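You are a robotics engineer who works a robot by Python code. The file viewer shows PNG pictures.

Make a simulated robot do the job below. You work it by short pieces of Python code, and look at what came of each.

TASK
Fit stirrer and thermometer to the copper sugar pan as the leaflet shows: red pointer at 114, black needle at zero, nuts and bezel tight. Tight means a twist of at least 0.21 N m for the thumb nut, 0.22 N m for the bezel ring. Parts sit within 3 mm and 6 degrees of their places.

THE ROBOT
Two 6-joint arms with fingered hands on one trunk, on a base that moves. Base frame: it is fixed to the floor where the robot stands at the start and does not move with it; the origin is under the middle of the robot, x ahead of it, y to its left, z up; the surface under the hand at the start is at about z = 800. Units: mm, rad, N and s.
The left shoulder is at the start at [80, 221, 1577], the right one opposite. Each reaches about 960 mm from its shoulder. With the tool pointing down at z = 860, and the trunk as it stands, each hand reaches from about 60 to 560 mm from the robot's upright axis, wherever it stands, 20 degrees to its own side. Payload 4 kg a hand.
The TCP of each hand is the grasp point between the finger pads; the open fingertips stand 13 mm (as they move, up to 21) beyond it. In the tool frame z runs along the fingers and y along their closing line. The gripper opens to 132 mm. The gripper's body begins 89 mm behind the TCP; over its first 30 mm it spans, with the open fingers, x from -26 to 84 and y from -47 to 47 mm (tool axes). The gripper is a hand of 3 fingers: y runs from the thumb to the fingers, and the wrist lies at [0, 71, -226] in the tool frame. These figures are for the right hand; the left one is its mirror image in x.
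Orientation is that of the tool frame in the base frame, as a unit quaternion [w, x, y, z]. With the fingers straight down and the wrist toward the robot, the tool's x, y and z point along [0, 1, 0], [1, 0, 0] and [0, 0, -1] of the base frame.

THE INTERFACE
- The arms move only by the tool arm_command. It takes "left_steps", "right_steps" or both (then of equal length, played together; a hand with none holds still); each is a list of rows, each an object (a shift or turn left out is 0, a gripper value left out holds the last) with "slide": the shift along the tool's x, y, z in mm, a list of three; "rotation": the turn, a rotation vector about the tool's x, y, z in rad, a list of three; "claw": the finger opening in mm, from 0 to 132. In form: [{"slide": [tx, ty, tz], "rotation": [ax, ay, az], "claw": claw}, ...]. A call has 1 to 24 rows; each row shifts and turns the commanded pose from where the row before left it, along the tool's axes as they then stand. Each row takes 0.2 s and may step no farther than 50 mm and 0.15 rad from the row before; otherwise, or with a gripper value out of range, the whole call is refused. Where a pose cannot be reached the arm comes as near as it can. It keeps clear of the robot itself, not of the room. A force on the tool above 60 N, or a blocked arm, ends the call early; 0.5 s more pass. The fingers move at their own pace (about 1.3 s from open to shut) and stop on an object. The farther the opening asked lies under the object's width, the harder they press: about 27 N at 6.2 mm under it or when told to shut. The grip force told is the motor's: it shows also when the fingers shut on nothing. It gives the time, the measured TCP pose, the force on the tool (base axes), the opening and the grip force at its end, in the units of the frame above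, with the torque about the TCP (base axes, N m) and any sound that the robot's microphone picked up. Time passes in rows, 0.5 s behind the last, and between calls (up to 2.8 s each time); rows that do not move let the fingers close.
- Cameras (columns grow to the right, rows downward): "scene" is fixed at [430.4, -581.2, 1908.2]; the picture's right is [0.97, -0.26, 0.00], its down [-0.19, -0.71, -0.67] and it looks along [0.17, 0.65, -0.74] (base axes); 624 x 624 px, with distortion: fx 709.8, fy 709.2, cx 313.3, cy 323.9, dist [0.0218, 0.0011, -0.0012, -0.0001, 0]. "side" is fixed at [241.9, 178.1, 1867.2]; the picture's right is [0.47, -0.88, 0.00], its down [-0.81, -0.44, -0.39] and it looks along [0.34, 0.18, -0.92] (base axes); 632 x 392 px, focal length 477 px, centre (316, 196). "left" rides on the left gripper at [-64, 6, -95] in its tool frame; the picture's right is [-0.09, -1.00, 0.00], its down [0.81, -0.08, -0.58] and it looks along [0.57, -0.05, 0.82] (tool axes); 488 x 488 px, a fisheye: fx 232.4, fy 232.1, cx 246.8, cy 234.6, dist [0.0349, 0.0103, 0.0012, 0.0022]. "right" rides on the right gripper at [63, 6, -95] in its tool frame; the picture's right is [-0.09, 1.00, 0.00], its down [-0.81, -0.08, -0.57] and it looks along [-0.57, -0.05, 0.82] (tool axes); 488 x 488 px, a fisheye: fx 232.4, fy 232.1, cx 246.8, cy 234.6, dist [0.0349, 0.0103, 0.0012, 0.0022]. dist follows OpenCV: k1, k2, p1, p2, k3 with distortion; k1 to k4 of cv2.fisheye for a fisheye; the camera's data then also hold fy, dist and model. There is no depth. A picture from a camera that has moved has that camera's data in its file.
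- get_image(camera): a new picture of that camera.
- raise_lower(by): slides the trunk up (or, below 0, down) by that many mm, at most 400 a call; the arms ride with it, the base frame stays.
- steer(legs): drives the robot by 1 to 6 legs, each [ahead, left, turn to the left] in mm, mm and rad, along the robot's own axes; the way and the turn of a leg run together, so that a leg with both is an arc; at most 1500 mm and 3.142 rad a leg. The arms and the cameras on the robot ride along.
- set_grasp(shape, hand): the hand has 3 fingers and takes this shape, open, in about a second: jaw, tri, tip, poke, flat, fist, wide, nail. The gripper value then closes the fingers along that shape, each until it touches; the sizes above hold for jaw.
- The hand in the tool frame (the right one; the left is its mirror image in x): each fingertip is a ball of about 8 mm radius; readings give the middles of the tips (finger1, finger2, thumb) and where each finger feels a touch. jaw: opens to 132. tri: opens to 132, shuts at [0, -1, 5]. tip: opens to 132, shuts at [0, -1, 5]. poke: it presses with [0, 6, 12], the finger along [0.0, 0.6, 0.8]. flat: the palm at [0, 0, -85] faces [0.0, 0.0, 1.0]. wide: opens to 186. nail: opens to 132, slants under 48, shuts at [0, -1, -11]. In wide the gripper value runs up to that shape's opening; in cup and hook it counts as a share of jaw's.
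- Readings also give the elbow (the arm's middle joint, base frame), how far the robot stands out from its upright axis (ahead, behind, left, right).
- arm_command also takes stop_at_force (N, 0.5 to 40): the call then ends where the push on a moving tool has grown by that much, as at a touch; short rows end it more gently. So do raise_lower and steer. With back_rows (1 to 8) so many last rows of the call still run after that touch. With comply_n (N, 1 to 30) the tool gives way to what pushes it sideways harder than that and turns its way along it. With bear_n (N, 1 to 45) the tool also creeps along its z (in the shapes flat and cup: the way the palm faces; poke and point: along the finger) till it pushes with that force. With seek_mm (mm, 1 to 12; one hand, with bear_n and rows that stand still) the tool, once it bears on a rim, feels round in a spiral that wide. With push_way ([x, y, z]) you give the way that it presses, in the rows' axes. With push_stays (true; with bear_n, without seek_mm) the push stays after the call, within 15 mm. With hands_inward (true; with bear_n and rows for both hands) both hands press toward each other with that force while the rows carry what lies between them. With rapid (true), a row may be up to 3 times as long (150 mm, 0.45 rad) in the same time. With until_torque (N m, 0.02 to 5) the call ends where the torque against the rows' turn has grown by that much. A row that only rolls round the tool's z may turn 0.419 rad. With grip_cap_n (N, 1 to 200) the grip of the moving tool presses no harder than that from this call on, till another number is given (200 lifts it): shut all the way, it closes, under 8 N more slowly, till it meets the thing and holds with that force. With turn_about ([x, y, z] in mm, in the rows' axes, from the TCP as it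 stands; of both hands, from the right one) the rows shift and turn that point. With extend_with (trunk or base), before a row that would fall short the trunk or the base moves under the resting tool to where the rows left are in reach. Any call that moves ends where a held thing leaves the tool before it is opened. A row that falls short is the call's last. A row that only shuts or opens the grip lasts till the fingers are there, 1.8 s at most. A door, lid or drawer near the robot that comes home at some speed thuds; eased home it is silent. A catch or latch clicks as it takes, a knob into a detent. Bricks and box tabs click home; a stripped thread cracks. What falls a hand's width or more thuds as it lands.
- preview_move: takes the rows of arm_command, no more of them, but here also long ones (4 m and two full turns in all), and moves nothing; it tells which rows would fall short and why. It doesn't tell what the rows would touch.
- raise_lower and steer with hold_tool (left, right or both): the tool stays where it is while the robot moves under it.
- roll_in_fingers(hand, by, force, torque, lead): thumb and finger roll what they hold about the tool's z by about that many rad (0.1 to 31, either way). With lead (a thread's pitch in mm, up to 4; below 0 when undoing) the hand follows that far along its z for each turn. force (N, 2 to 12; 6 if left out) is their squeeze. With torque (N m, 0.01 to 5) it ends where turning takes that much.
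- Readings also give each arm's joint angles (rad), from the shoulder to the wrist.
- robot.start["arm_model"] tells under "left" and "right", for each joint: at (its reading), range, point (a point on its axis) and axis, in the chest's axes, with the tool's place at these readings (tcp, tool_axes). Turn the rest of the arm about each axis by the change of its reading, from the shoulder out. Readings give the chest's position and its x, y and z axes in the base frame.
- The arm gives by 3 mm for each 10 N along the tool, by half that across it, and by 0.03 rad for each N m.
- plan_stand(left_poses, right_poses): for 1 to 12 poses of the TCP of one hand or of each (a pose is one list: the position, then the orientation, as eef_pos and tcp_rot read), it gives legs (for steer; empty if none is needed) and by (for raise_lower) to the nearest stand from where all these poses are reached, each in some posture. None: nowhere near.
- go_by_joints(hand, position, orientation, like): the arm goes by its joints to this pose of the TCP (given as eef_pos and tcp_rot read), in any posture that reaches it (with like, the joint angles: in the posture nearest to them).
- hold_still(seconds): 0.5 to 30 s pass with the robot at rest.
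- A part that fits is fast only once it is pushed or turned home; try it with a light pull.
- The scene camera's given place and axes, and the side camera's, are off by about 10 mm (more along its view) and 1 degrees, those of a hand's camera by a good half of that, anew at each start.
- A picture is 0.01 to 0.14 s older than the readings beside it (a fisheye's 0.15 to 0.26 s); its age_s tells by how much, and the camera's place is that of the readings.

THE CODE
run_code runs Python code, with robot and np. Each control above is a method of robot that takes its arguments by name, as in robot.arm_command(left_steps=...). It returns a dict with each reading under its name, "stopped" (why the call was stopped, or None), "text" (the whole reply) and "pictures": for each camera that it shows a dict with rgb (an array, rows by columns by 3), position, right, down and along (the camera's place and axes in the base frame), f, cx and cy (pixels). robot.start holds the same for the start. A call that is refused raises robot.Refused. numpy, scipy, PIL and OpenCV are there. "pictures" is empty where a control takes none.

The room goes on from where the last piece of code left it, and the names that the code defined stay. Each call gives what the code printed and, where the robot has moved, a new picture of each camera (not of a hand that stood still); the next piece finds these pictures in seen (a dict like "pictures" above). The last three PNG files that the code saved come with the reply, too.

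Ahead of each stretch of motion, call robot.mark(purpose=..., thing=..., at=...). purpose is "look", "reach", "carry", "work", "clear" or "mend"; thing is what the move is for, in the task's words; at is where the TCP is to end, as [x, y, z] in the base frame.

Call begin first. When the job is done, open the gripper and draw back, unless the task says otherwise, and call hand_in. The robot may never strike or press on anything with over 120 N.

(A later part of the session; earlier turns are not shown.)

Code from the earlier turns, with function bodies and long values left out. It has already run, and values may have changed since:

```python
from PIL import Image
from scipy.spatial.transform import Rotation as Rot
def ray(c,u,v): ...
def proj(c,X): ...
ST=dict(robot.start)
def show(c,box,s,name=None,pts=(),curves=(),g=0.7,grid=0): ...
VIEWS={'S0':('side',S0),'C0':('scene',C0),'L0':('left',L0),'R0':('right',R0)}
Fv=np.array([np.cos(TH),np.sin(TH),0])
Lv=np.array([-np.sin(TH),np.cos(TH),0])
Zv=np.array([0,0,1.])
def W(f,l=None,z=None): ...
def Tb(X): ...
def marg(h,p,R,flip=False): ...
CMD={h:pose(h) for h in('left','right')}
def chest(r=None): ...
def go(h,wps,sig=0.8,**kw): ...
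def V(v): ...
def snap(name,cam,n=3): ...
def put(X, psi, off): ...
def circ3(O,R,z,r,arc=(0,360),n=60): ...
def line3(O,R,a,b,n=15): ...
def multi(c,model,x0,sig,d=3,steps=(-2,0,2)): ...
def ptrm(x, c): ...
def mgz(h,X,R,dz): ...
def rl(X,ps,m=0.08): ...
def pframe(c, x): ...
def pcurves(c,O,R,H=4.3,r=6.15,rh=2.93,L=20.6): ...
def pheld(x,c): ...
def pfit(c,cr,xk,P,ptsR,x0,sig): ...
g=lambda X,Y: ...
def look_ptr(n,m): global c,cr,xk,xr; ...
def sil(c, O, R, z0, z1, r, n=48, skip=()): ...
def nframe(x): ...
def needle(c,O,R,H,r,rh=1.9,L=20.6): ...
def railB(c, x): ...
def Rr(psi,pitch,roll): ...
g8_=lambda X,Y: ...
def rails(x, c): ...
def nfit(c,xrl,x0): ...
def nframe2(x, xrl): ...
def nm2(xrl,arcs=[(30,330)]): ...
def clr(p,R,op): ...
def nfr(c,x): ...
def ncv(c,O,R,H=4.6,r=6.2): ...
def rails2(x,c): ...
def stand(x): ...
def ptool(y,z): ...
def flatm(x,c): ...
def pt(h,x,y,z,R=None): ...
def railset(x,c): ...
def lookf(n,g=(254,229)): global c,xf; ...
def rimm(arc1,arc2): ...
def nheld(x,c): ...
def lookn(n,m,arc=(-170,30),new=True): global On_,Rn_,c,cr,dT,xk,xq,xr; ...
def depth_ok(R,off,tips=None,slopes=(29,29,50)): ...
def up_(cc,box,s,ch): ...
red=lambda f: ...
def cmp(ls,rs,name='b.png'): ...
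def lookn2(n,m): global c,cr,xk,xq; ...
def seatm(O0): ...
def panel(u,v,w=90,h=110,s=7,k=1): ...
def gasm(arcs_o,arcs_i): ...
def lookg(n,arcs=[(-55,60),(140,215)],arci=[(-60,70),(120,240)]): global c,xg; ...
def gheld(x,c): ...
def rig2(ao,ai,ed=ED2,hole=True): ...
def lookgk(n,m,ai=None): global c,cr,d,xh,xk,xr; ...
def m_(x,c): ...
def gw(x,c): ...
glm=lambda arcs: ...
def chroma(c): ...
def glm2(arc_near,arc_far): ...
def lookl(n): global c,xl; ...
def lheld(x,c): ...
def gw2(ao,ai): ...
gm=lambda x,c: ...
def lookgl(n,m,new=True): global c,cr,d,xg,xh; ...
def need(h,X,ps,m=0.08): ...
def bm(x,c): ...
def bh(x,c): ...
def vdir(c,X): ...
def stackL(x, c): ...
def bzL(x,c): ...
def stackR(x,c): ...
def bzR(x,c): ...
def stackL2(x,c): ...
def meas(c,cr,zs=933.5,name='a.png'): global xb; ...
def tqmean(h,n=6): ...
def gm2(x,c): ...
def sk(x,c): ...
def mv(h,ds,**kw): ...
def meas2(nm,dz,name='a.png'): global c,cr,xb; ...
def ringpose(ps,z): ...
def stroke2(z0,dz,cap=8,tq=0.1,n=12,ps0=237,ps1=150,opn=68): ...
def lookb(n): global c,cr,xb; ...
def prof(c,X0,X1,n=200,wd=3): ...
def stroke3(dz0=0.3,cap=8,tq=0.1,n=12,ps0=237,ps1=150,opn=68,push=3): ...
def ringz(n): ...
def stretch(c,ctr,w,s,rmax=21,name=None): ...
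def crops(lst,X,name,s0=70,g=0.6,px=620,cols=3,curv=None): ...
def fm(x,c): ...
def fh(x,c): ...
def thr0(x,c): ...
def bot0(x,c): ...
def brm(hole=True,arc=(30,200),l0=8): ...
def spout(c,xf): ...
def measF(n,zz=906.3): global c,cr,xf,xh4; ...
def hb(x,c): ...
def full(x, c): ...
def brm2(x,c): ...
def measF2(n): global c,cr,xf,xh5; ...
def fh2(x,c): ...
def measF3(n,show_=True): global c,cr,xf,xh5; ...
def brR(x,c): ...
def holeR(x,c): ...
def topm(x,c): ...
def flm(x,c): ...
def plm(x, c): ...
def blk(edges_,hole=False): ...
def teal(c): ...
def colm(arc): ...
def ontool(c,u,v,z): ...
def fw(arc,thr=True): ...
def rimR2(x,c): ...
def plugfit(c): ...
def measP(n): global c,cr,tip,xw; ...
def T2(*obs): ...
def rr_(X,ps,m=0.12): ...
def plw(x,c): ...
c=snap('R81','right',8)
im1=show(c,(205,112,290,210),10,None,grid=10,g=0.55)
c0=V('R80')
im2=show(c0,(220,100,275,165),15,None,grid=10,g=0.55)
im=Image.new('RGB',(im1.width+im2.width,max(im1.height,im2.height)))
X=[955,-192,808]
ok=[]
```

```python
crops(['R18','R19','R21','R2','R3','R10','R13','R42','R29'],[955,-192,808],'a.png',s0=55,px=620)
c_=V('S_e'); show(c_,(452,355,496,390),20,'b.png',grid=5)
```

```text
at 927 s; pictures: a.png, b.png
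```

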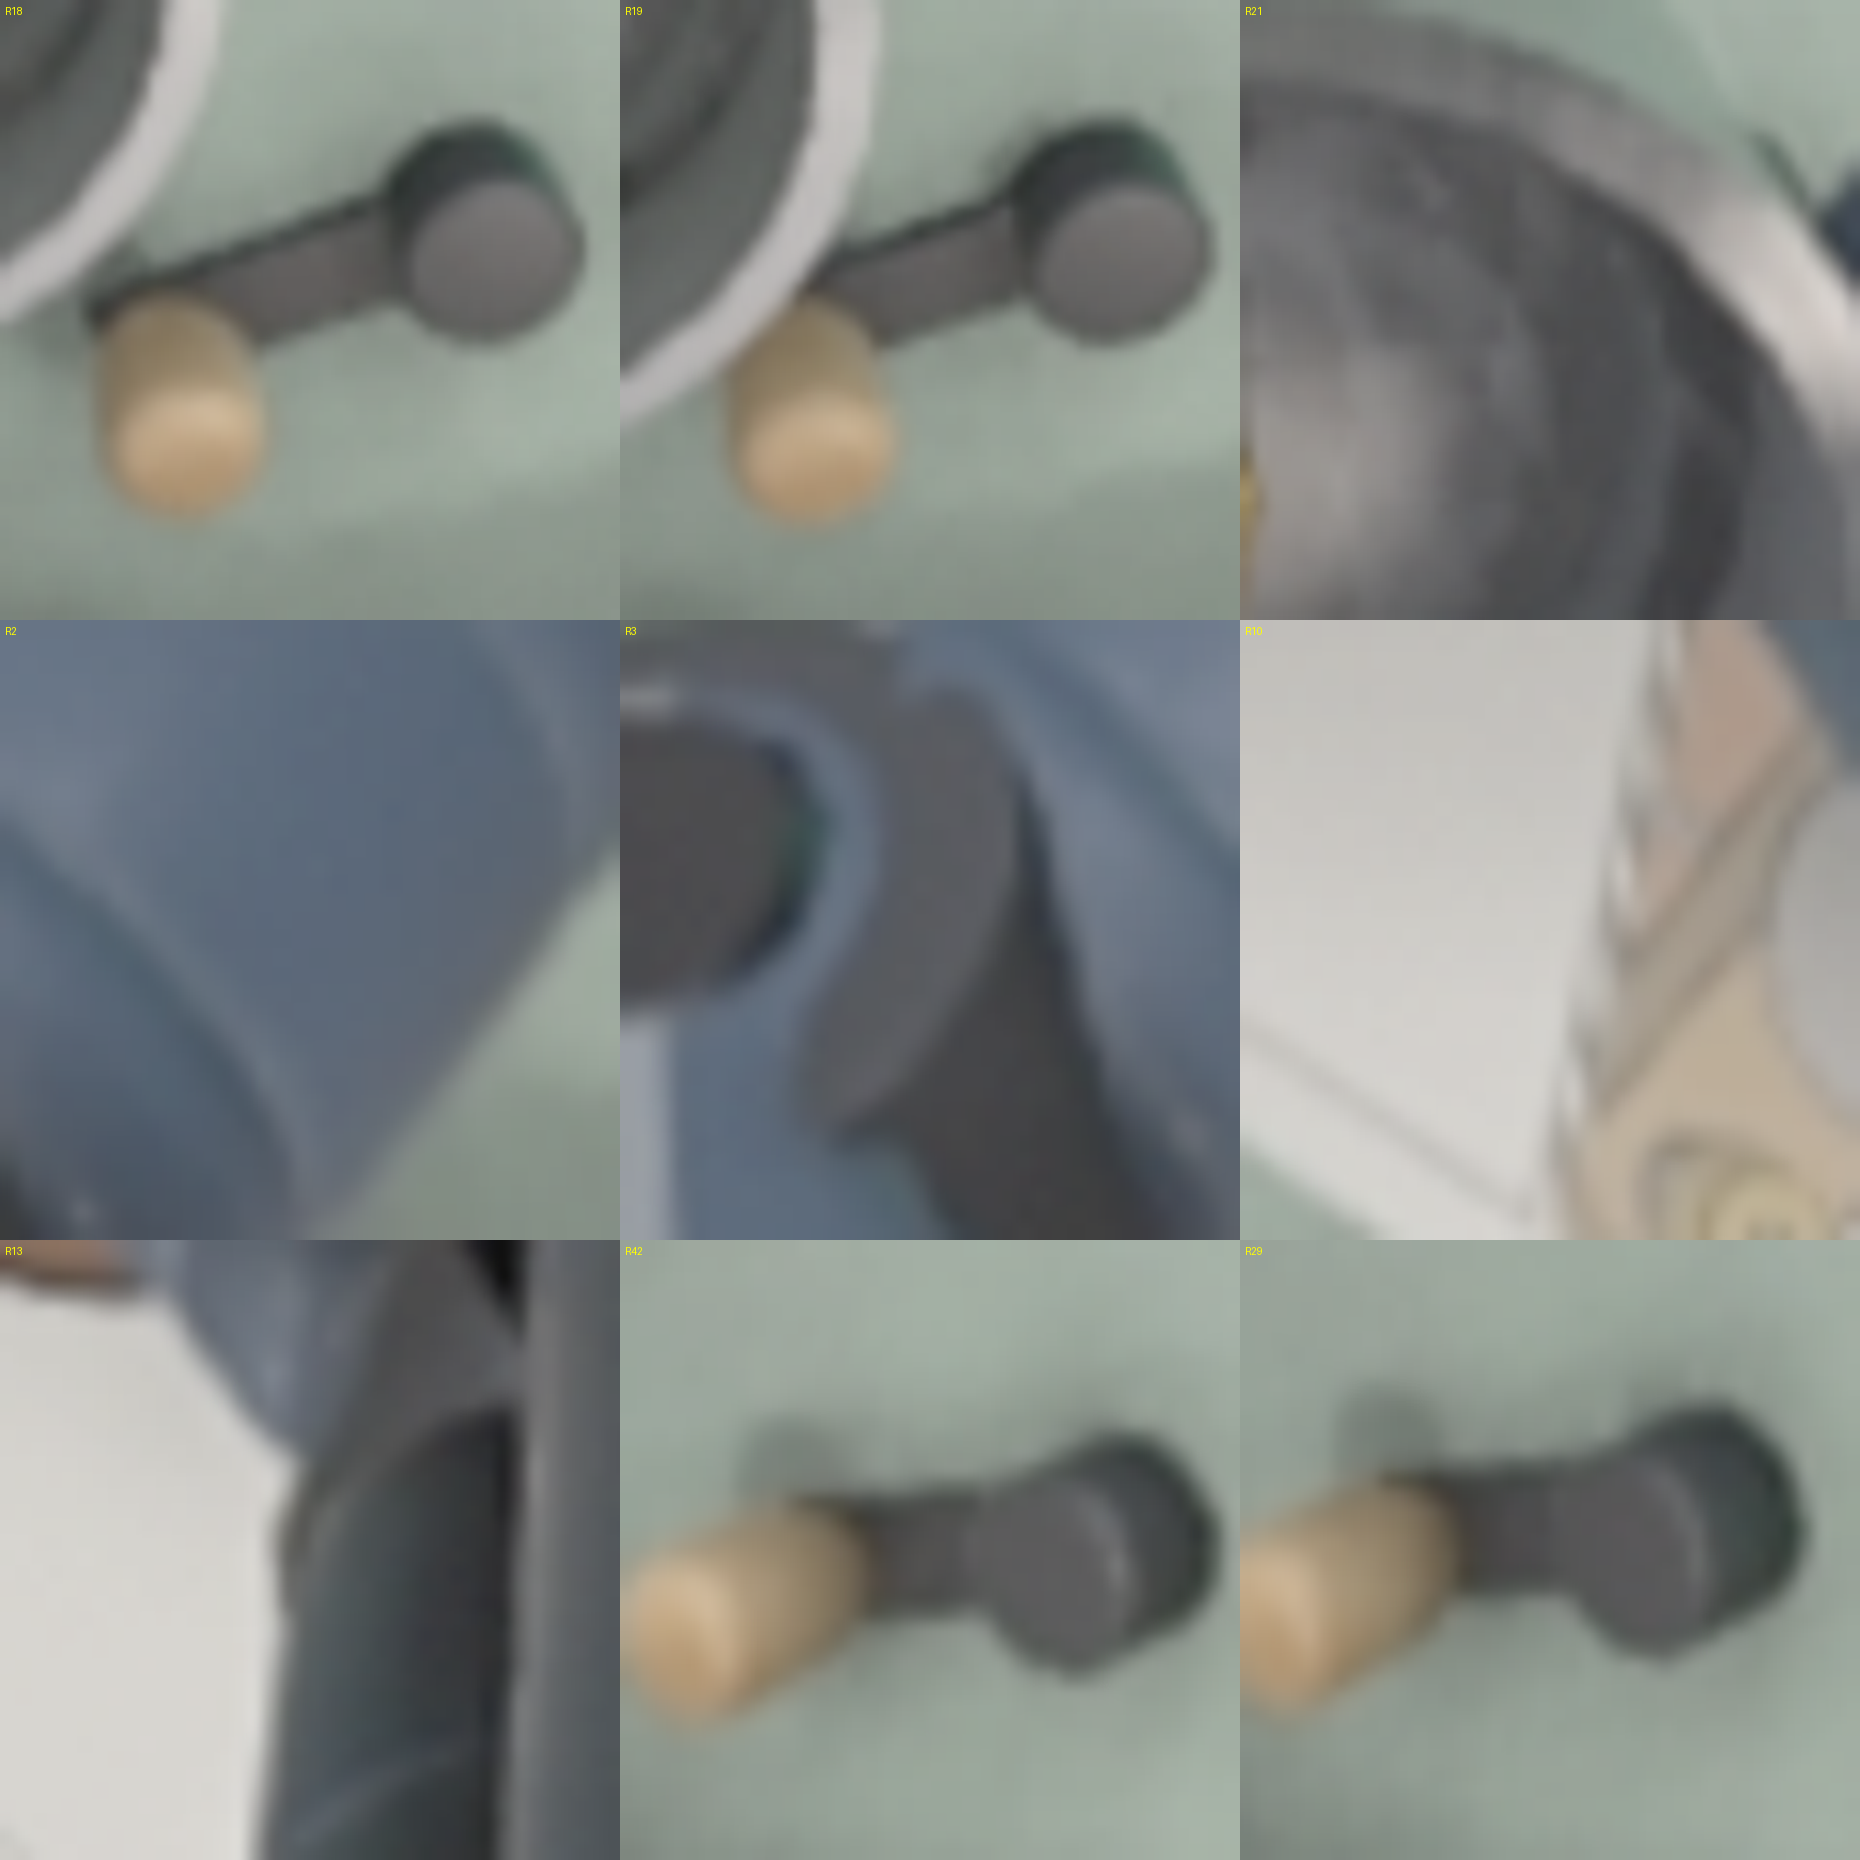

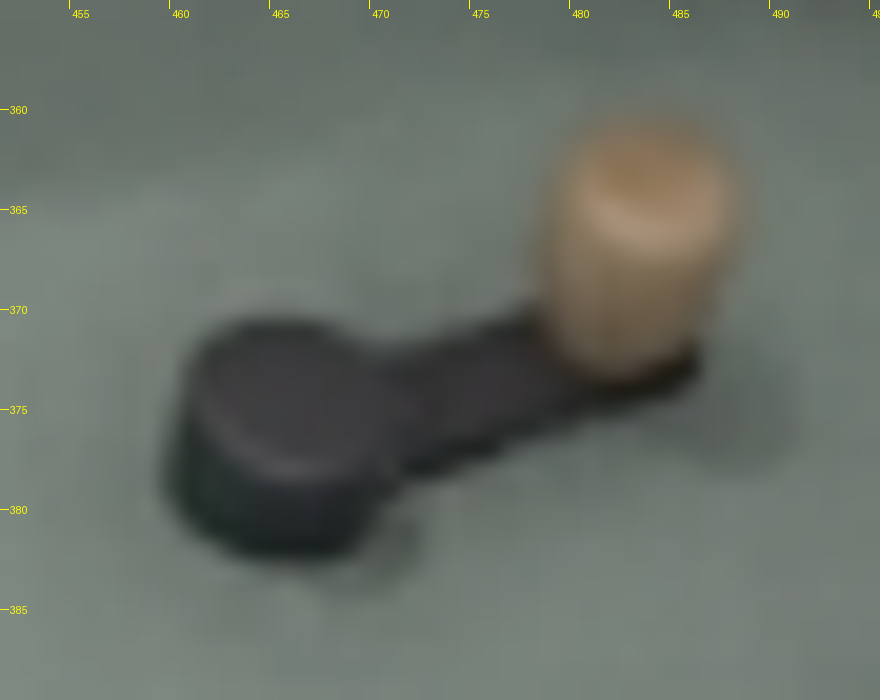

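```python
from scipy.ndimage import gaussian_filter
def rays_box(c,box,ss=3):
    x0,y0,x1,y1=box
    us=np.arange(x0,x1,1.0); vs=np.arange(y0,y1,1.0)
    # rays on a coarse grid, interpolated to sub-pixels
    gu=np.linspace(x0-1,x1+1,13); gv=np.linspace(y0-1,y1+1,13)
    D=np.array([[ray(c,u,v) for u in gu] for v in gv])
    from scipy.interpolate import RectBivariateSpline as RB
    uu=(np.arange((x1-x0)*ss)+0.5)/ss-0.5+x0; vv=(np.arange((y1-y0)*ss)+0.5)/ss-0.5+y0
    Dd=np.stack([RB(gv,gu,D[...,i])(vv,uu) for i in range(3)],-1); return Dd/np.linalg.norm(Dd,axis=-1,keepdims=True)
def sd_cyl(P,cx,r,z0,z1,rr=0.0):
    a=np.hypot(P[...,0]-cx,P[...,1])-(r-rr); b=np.abs(P[...,2]-(z0+z1)/2)-((z1-z0)/2-rr)
    return np.minimum(np.maximum(a,b),0)+np.hypot(np.maximum(a,0),np.maximum(b,0))-rr
def hit_cyl(o,d,cx,r,z0,z1):
    ox=o[0]-cx; oy=o[1]; A=d[...,0]**2+d[...,1]**2; B=ox*d[...,0]+oy*d[...,1]; C=ox*ox+oy*oy-r*r
    dis=B*B-A*C; sq=np.sqrt(np.maximum(dis,0)); t0=(-B-sq)/A; t1=(-B+sq)/A
    ta=(z0-o[2])/d[...,2]; tb=(z1-o[2])/d[...,2]; lo=np.minimum(ta,tb); hi=np.maximum(ta,tb)
    tn=np.maximum(t0,lo); tf=np.minimum(t1,hi); ok=(dis>0)&(tn<tf)
    return np.where(ok,tn,1e9),lo>t0
def hit_box(o,d,lo_,hi_):
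    ta=(np.array(lo_)-o)/d; tb=(np.array(hi_)-o)/d; l=np.minimum(ta,tb); tn=l.max(-1); tf=np.maximum(ta,tb).min(-1)
    return np.where(tn<tf,tn,1e9),l.argmax(-1)==2
def crank_frame(x): # x: f,l,z of hub bottom centre, yaw, pitch(arm down +), roll
    R=np.stack([Fv,Lv,Zv],1)@Rot.from_euler('ZYX',np.radians(x[3:6])).as_matrix(); return W(x[:3]),R
def crank_lab(cpos,D,O,R,g):
    r,H,w,z0,z1,L,kx,kr,kz=g
    o=(cpos-O)@R; d=D@R
    ts=[];labs=[]
    t,top=hit_cyl(o,d,0,r,0,H-0.6); ts.append(t); labs.append(np.full(t.shape,2))
    t,top=hit_cyl(o,d,0,r-0.6,0,H); ts.append(t); labs.append(np.where(top,1,2))
    t,top=hit_box(o,d,[0,-w,z0],[L,w,z1]); ts.append(t); labs.append(np.where(top,3,4))
    for rr_0,za,zb in((kr-1.2,z1,z1+4),(kr-0.5,z1+3,kz-1.2),(kr,z1+8,kz-2.5),(kr-2.2,z1+3,kz)):
        t,top=hit_cyl(o,d,kx,rr_0,za,zb); ts.append(t); labs.append(np.where((o[2]+t*d[...,2])>kz-2.6,5,6))
    ts=np.array(ts); j=ts.argmin(0); lab=np.take_along_axis(np.array(labs),j[None],0)[0]; return np.where(ts.min(0)<1e8,lab,0)
SS=4
def mkview(n,X,half):
    c_=V(n); u,v=proj(c_,W(X)[None])[0]; dist=np.linalg.norm(W(X)-c_['position']); s=half*c_['f']/dist
    box=[int(u-s),int(v-s),int(u+s)+1,int(v+s)+1]; I=np.sqrt(c_['f32'][box[1]:box[3],box[0]:box[2]].astype(float)/255)
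    return dict(n=n,c=c_,box=box,D=rays_box(c_,box,SS),I=I,dist=dist)
def synth(vw,O,R,g,off,blur=0.65):
    c_=vw['c']; lab=crank_lab(c_['position']+c_['right']*off[0]+c_['down']*off[1],vw['D'],O,R,g)
    h_,w_=vw['I'].shape[:2]; M=np.stack([gaussian_filter((lab==k).reshape(h_,SS,w_,SS).mean((1,3)),blur) for k in range(7)],-1)
    if 'Wt' not in vw: vw['Wt']=(gaussian_filter(1-M[...,0],1.5)>0.03).astype(float)*vw.get('mask',1)
    A=M.reshape(-1,7)*vw['Wt'].reshape(-1,1); b=vw['I'].reshape(-1,3)*vw['Wt'].reshape(-1,1)
    col=np.linalg.lstsq(np.r_[A,1e-2*np.eye(7)],np.r_[b,1e-2*np.full((7,3),0.5)],rcond=None)[0]
    return (A@col-b).ravel(),M@col
VW=[mkview(n,[957,-192,810],42) for n in ('R81','R80','R18','R42','S_e')]
x=[937,-187.5,800.5,-14,5,0]; g=[10,14,6,4,8,44,37,9,30]
def sheet(VW,O,R,g,offs,name):
    ims=[]
    for vw,off in zip(VW,offs):
        r,S=synth(vw,O,R,g,off); a=np.concatenate([vw['I'],S,np.clip(0.5+3*(vw['I']-S),0,1)],0); ims.append(np.array(Image.fromarray((np.clip(a,0,1)*255).astype(np.uint8)).resize((390,1170),Image.BICUBIC)))
    Image.fromarray(np.concatenate(ims,1)).save(name)
O,R=crank_frame(np.array(x,float)); sheet(VW,O,R,g,[(0,0)]*5,'a.png')
```

```text
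at 927 s; pictures: a.png
```

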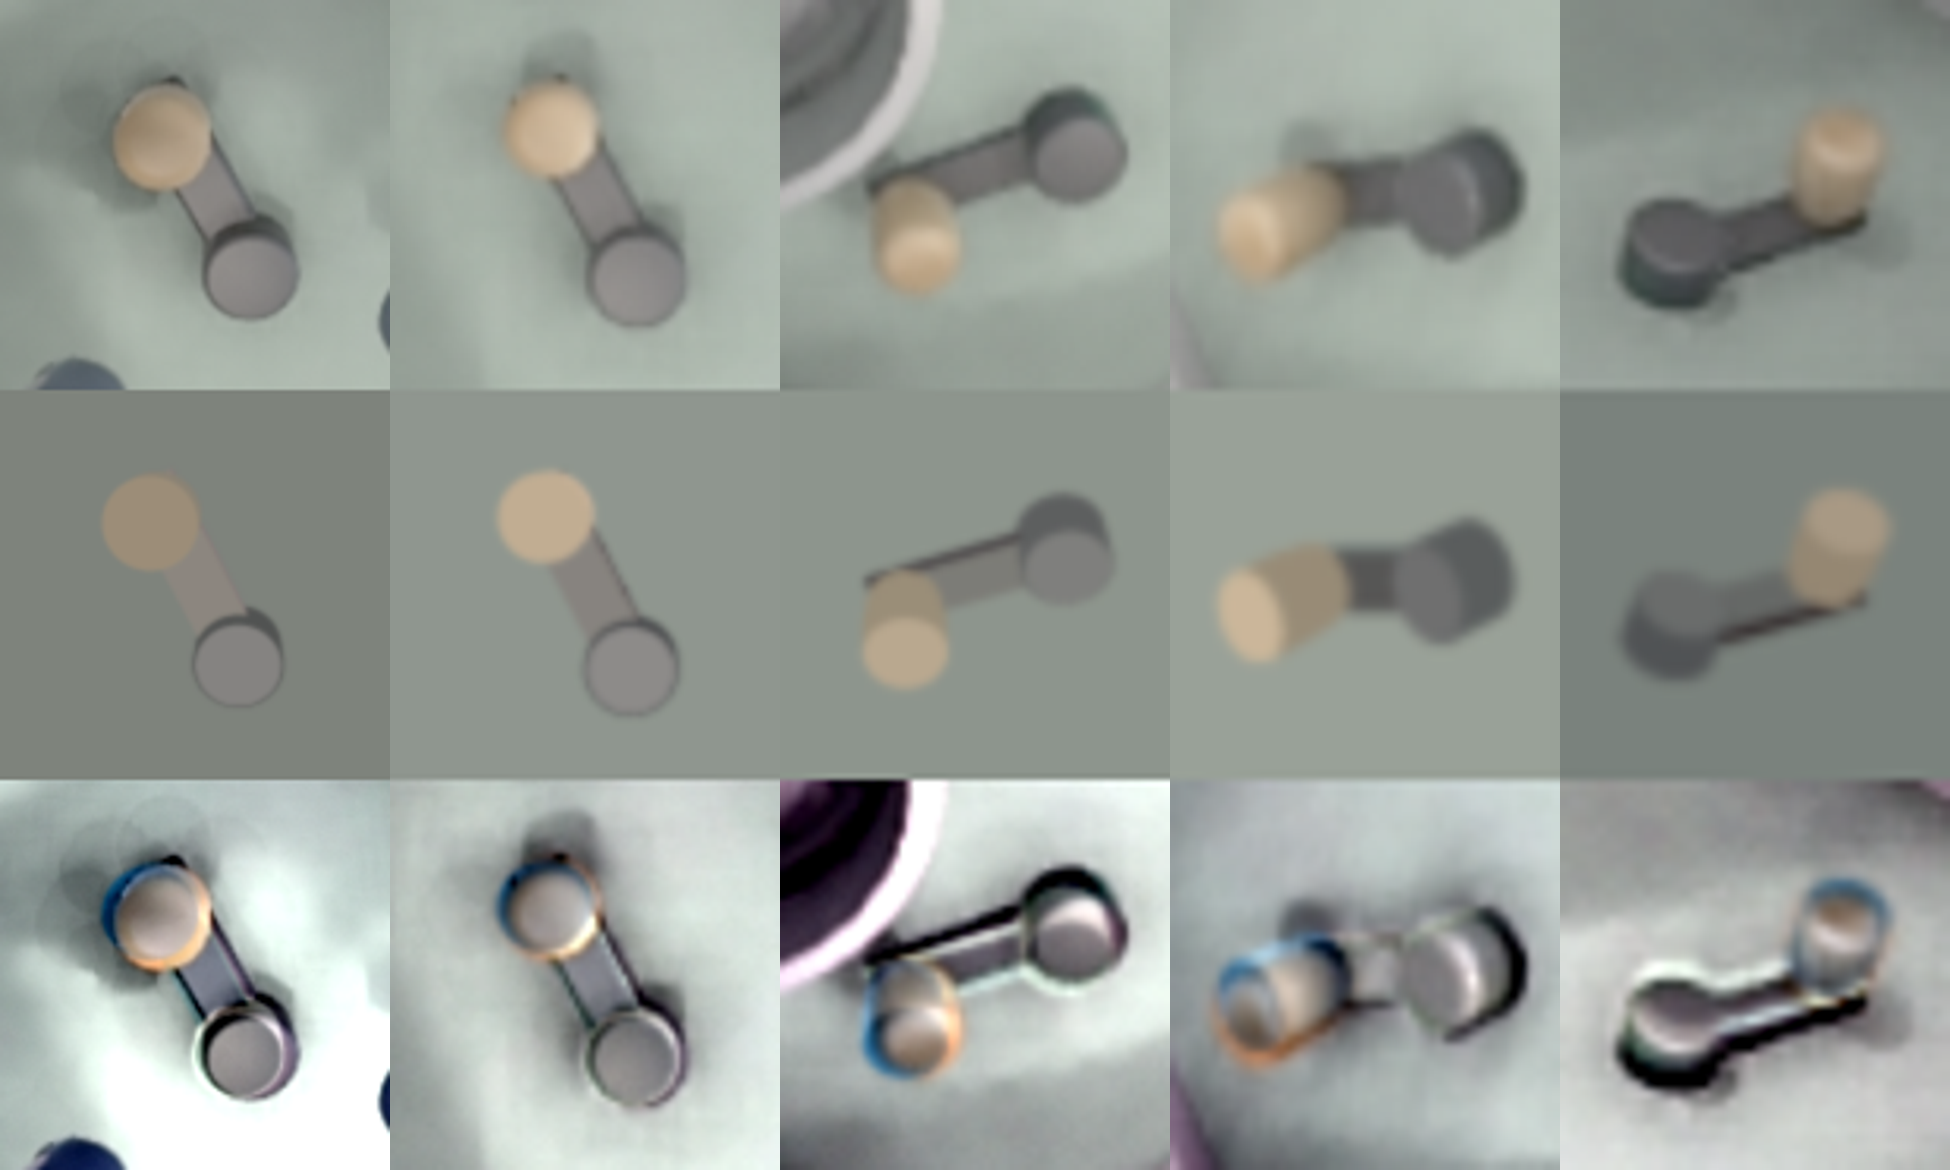

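```python
def lm(fun,p0,step,prior,sig,it=10,w0=0.03,v=True):
    p=np.array(p0,float); step=np.array(step,float); prior=np.array(prior,float); sig=np.array(sig,float)
    def F(p): 
        r=fun(p)/w0; return np.r_[np.sign(r)*np.sqrt(2*np.log1p(r*r/2))*0.5,(p-prior)/sig]
    r=F(p)
    for k in range(it):
        J=np.stack([(F(p+np.eye(len(p))[i]*step[i])-F(p-np.eye(len(p))[i]*step[i]))/(2*step[i]) for i in range(len(p))],1)
        d=-np.linalg.lstsq(J,r,rcond=None)[0]; best=None
        for a in (2,1,0.5,0.25):
            r2=F(p+a*d)
            if r2@r2<r@r and (best is None or r2@r2<best[1]@best[1]): best=(p+a*d,r2)
        if best is None: break
        p,r=best
    if v: print('cost',r@r,'it',k)
    return p,np.sqrt(np.diag(np.linalg.inv(J.T@J)))
def unp(p): return crank_frame(np.r_[p[:5],0]),p[5:14],[(0,0)]+[p[14+2*i:16+2*i] for i in range(4)]
def fun(p):
    (O,R),g,offs=unp(p); return np.concatenate([synth(vw,O,R,g,off)[0] for vw,off in zip(VW,offs)])
import time; t=time.time()
p0=np.r_[935.5,-190,800.5,-14,5,g,np.zeros(8)]
for vw in VW: vw.pop('Wt',None)
p,sd=lm(fun,p0,[.25]*3+[.7,.7]+[.25]*9+[.3]*8,p0,[5,5,0.7,10,10]+[3]*9+[4]*8,it=6)
print(time.time()-t); print(p.round(2)); print(sd.round(2))
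(O,R),g_,offs=unp(p); sheet(VW,O,R,g_,offs,'a.png')
```

```text
cost 3987.005042100639 it 5
114.07199668884277
[ 937.53 -189.85  800.67  -14.12   -6.98   10.34   13.33    5.69   -3.36    4.94   44.84   38.45    8.29   25.43    1.16    0.48   -1.58    1.21
   -2.85   -2.94    1.3    -2.76]
[0.07 0.05 0.15 0.09 0.2  0.03 0.14 0.04 0.22 0.15 0.08 0.08 0.04 0.22 0.06 0.07 0.09 0.1  0.22 0.07 0.15 0.13]
at 927 s; pictures: a.png
```

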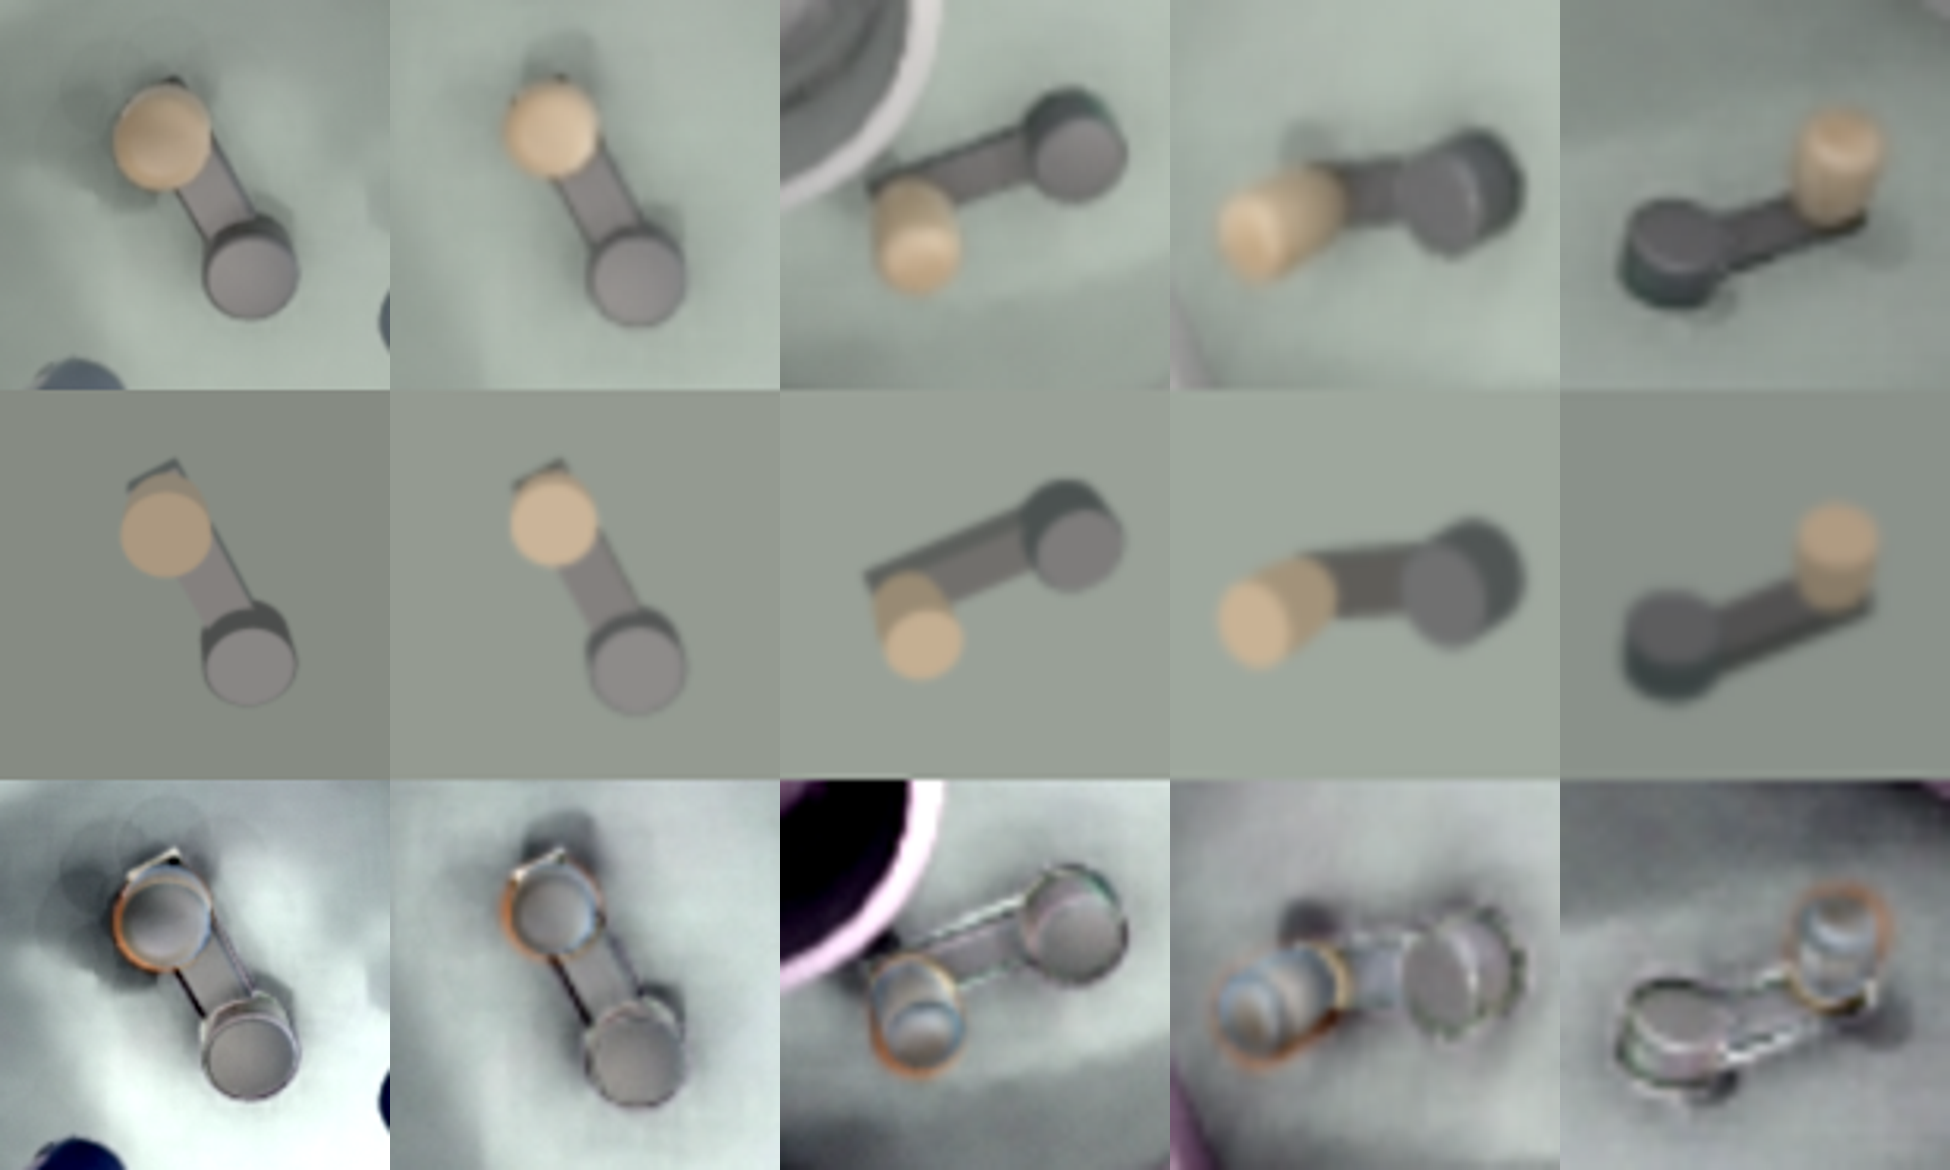

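```python
def hit_frustum_stack(o,d,kx,prof):
    ts=[];labs=[]
    for r_,za,zb,l_ in prof:
        t,top=hit_cyl(o,d,kx,r_,za,zb); ts.append(t); labs.append(np.full(t.shape,l_))
    return ts,labs
def crank_lab(cpos,D,O,R,g):
    r,H,w,z0,z1,L,kx,kr,kz=g
    o=(cpos-O)@R; d=D@R
    ts=[];labs=[]
    t,top=hit_cyl(o,d,0,r,0,H-0.8); ts.append(t); labs.append(np.full(t.shape,2))
    t,top=hit_cyl(o,d,0,r-0.8,0,H); ts.append(t); labs.append(np.where(top,1,2))
    t,top=hit_box(o,d,[0,-w,z0],[L,w,z1-0.6]); ts.append(t); labs.append(np.full(t.shape,4))
    t,top=hit_box(o,d,[0,-w+0.6,z0],[L-0.6,w-0.6,z1]); ts.append(t); labs.append(np.where(top,3,4))
    a,b=hit_frustum_stack(o,d,kx,[(kr-1.6,z1,z1+4,6),(kr-0.6,z1+2,kz-2.6,6),(kr,z1+5,kz-3.5,6),(kr-0.7,z1+5,kz-1.8,5),(kr-2.5,z1+5,kz,5)]); ts+=a; labs+=b
    ts=np.array(ts); j=ts.argmin(0); lab=np.take_along_axis(np.array(labs),j[None],0)[0]; return np.where(ts.min(0)<1e8,lab,0)
def feat(I):
    s=I.sum(-1,keepdims=True)+1e-6; return np.concatenate([6*(I[...,:1]-I[...,1:2])/s*1.0,4*(I[...,1:2]-I[...,2:3])/s,s/3],-1)
def synth(vw,O,R,g,off,blur=0.65):
    c_=vw['c']; lab=crank_lab(c_['position']+c_['right']*off[0]+c_['down']*off[1],vw['D'],O,R,g)
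    h_,w_=vw['I'].shape[:2]; M=np.stack([gaussian_filter((lab==k).reshape(h_,SS,w_,SS).mean((1,3)),blur) for k in range(7)],-1)
    if 'Wt' not in vw: vw['Wt']=(gaussian_filter(1-M[...,0],1.0)>0.04).astype(float)
    # table shade: smooth estimate from the pixels just outside the model
    out=(gaussian_filter(1-M[...,0],0.7)<0.05).astype(float)
    if 'bg' not in vw:
        vw['bg']=np.stack([gaussian_filter(vw['I'][...,i]*out,1.5)+1e-3*gaussian_filter(vw['I'][...,i]*out,6) for i in range(3)],-1)/(gaussian_filter(out,1.5)+1e-3*gaussian_filter(out,6)+1e-12)[...,None]
    B=vw['I']-M[...,:1]*vw['bg']; A=M[...,1:].reshape(-1,6)*vw['Wt'].reshape(-1,1); b=B.reshape(-1,3)*vw['Wt'].reshape(-1,1)
    col=np.linalg.lstsq(np.r_[A,1e-2*np.eye(6)],np.r_[b,1e-2*np.full((6,3),0.5)],rcond=None)[0]
    e=A@col-b; m=e.mean(1,keepdims=True); e=np.concatenate([m,2.5*(e-m)],1)
    return e.ravel(),M[...,1:]@col+M[...,:1]*vw['bg']
SS=3
VW=[mkview(n,[957,-192,810],34) for n in ('R81','R80','R18','R42','S_e')]
p1=np.r_[936,-189.8,799.7,-14.1,0,10.2,14,6,0.3,5.3,44.5,38,9,27,1.16,0.48,-1.58,1.21,-2.85,-2.94,1.3,-2.76]
t=time.time()
p,sd=lm(fun,p1,[.3]*3+[.8,.8]+[.3]*9+[.4]*8,p1,[5,5,0.5,10,.01]+[3,3,3,3,3,3,3,3,3]+[4]*8,it=4)
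for vw in VW: vw.pop('Wt'); vw.pop('bg')
p,sd=lm(fun,p,[.3]*3+[.8,.8]+[.3]*9+[.4]*8,p1,[5,5,0.5,10,5]+[3,3,3,3,3,3,3,3,3]+[4]*8,it=4)
print(time.time()-t); print(p.round(2)); print(sd.round(2))
(O,R),g_,offs=unp(p); sheet(VW,O,R,g_,offs,'a.png')
```

```text
cost 1403.9262393948495 it 3
cost 1417.0127315309312 it 3
74.63221573829651
[ 936.07 -189.32  799.38  -12.9    -2.17   10.61   14.2     6.37   -0.3     6.11   45.34   37.88    9.16   28.2     1.2     0.81   -0.85    0.32
   -0.83   -2.82   -0.16   -1.73]
[0.07 0.05 0.18 0.09 0.19 0.03 0.2  0.05 0.29 0.22 0.14 0.07 0.03 0.23 0.06 0.08 0.08 0.1  0.25 0.09 0.16 0.15]
at 927 s; pictures: a.png
```

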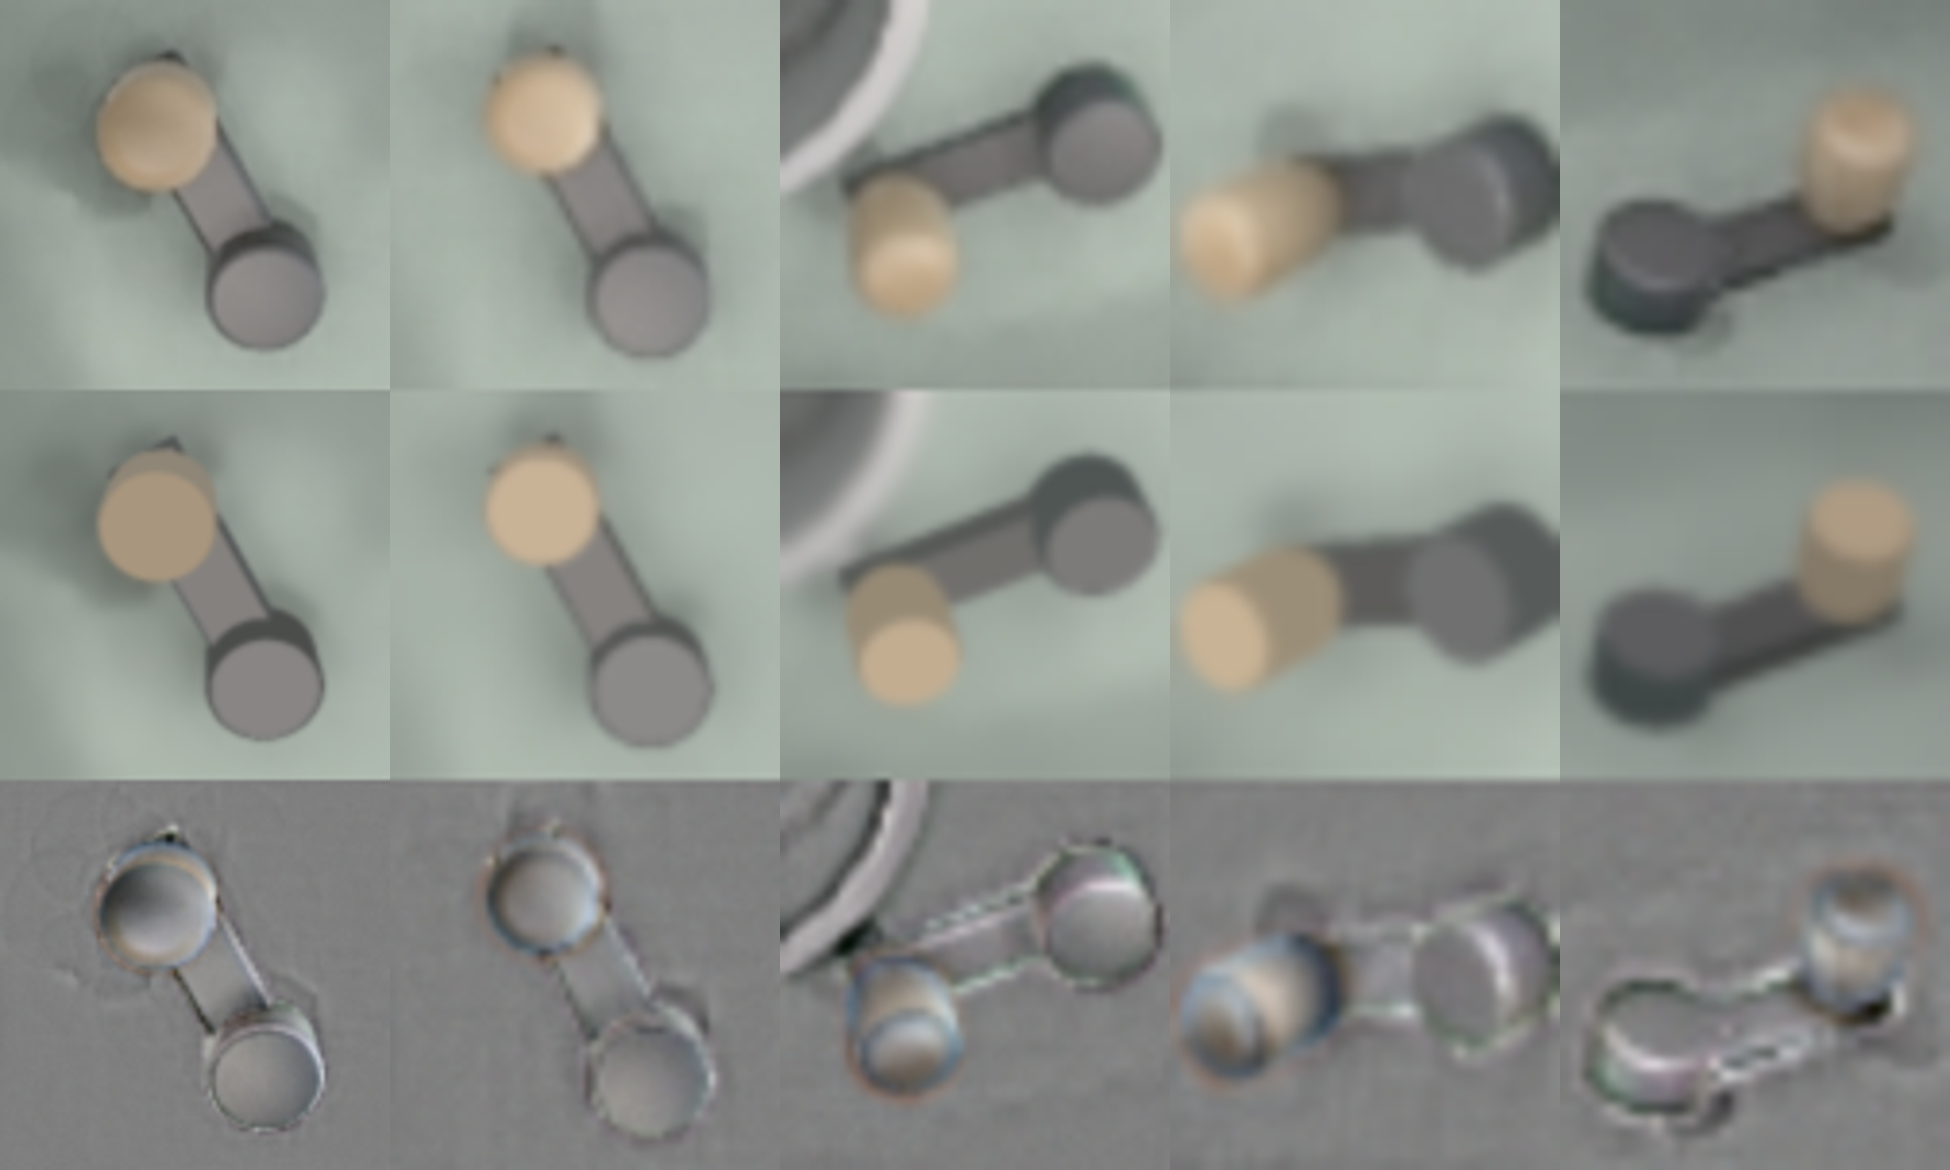

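```python
c=V('R81'); pT,RT_=c['tool']; O,R=crank_frame(np.r_[p[:5],0]); top=O+R@np.array([0,0,14.2])
print('hub top',Tb(top),'tool',(top-pT)@RT_)
CRG=np.array([10.3,14,6.1,0,6,45,38,9.1,28]); 
print(ST['right_fingertips'])
for z in (865,840,825,814):
    pp,RR=put([935,-189,z],-126,[0,2,0]); pc,Rc=chest(); print(z,marg('right',(pp-pc)@Rc,Rc.T@RR))
```

```text
hub top [ 935.55 -189.2   813.57] tool [-0.47  1.83 51.23]
[[12.6, 27.4, 6.7], [-11.3, 27.9, 5.5], [0.5, -28.9, 4.3]]
865 (np.float64(0.5266326356596926), array([ 0.11,  0.49,  0.98,  0.65, -1.17,  1.92]))
840 (np.float64(0.3799870550762603), array([ 0.11,  0.52,  0.86,  0.68, -1.1 ,  1.85]))
825 (np.float64(0.2891560864173073), array([ 0.11,  0.54,  0.78,  0.7 , -1.05,  1.81]))
814 (np.float64(0.22125081397904978), array([ 0.11,  0.56,  0.71,  0.72, -1.01,  1.77]))
at 927 s; pictures: none, as the robot has not moved
```

```python
p_,R_=CMD['right']; tgt=p_+R_@np.array([-0.9,0,0]); T_=Tb(tgt)
go('right',[(W([T_[0],T_[1],828]),None,12,36),(W([T_[0],T_[1],817.5]),None,4,33)])
c=snap('R82','right',6); show(c,(190,130,350,280),6,'a.png',grid=10,g=0.55); print(ST['right_fingertips'])
```

```text
right T [ 937.1 -190.3  818.9] psi -126.1 tilt 0.1 d_cmd [ 0.9 -2.8  1.4] 0.2 deg F [ 0.2 -0.6 -0.8] Tq [0.   0.   0.04] gap 33.2 grip 0.0
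[[12.3, 24.1, 5.0], [-12.1, 24.7, 4.9], [0.7, -26.0, 3.3]]
at 929 s; pictures: scene, right, side, a.png
```

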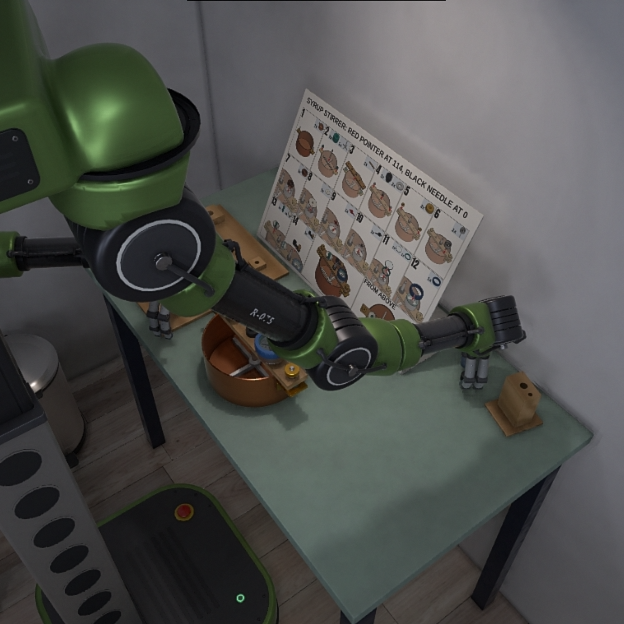

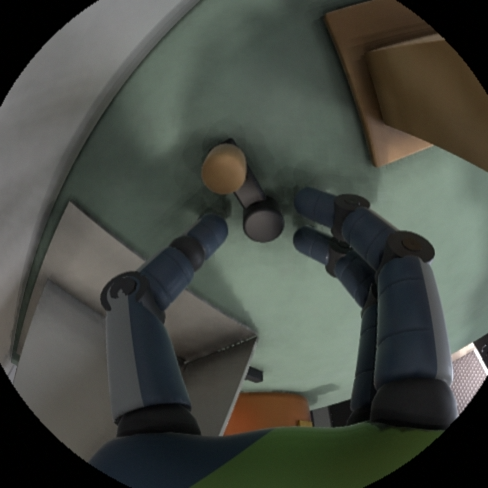

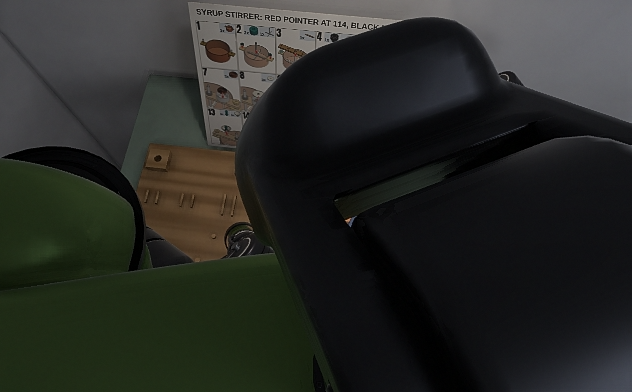

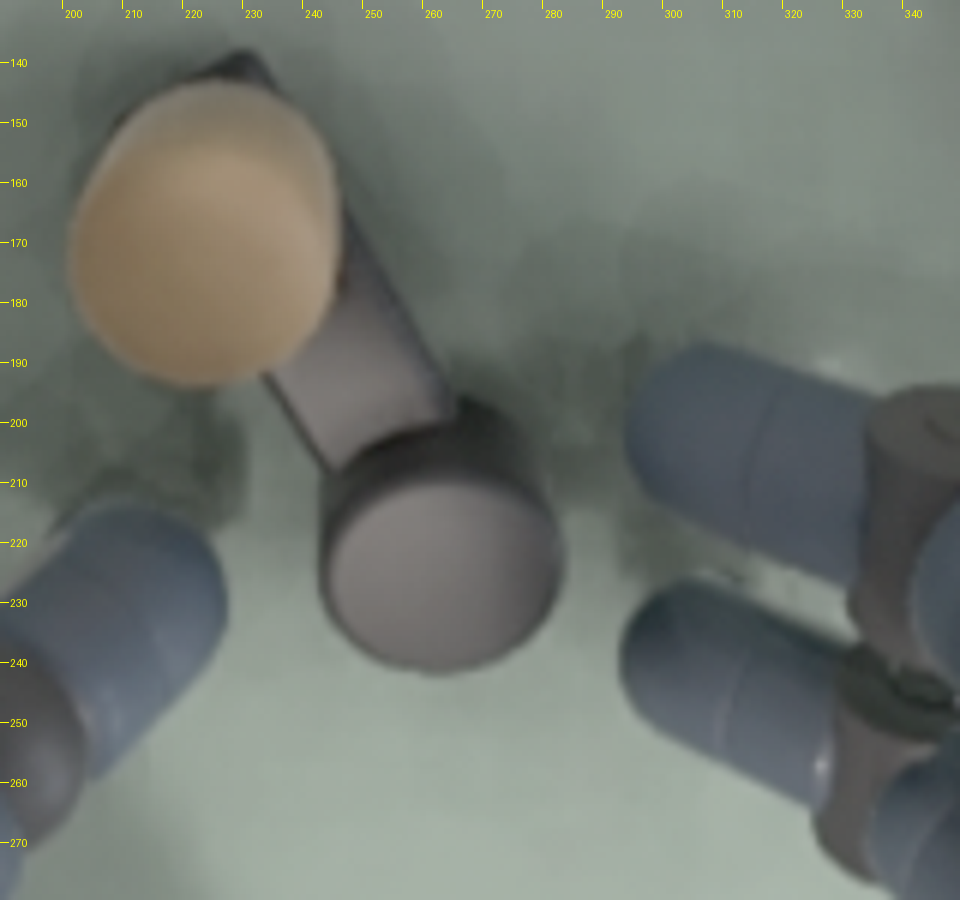

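```python
def sil(O,R,c,cx,r,z0,z1,n=8):
    o=(c['position']-O)@R; dx,dy=o[0]-cx,o[1]; D=np.hypot(dx,dy); a=np.arctan2(dy,dx); b=np.arccos(min(r/D,1))
    return [line3(O,R,[cx+r*np.cos(a+s*b),r*np.sin(a+s*b),z0],[cx+r*np.cos(a+s*b),r*np.sin(a+s*b),z1],n) for s in(1,-1)],np.degrees(a),np.degrees(b)
def hubmodel(O,R,c,r=10.2,H=14,w=6,arm=True):
    s,a,b=sil(O,R,c,0,r,4,H-1.5,5)
    m=[circ3(O,R,H-0.3,r-0.1,(a+b,a+360-b),48),circ3(O,R,H,r-0.5,(a-60,a+60),48)]+s
    if arm: m+=[line3(O,R,[11,-w,0.3],[33,-w,0.3],14),line3(O,R,[12,w,5.7],[24,w,5.7],8)]
    return m
for n in ('R80','R81','R82'):
    c=V(n)
    def md(x,c):
        O,R=crank_frame(np.r_[x[0],x[1],799.5,x[3],0,0]); return hubmodel(O,R,c,r=x[2])
    s,x,sd,cv=multi(c,md,[936,-189.3,10.2,-13],[3,3,1,3],d=2.5,steps=(-1,0,1))
    O,R=crank_frame(np.r_[x[0],x[1],799.5,x[3],0,0]); print(n,s,x.round(2),sd.round(2),'dist',np.linalg.norm(O+14*Zv-c['position']).round(1),'tool',((O+14*Zv-c['tool'][0])@c['tool'][1]).round(2))
show(c,(220,150,300,250),9,'a.png',curves=cv[0],g=0.55)
```

```text
R80 0.6167231042510284 [ 936.68 -188.3    10.6   -12.94] [0.13 0.13 0.09 0.63] dist 265.9 tool [ -0.08   0.44 161.5 ]
R81 0.6995507719762276 [ 935.37 -189.16   10.55  -14.31] [0.09 0.08 0.06 0.32] dist 161.7 tool [-0.63  1.9  51.3 ]
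R82 0.6197221002449365 [ 934.56 -188.41   10.53  -14.39] [0.07 0.07 0.05 0.28] dist 120.2 tool [-0.83  1.76  4.  ]
at 929 s; pictures: a.png
```

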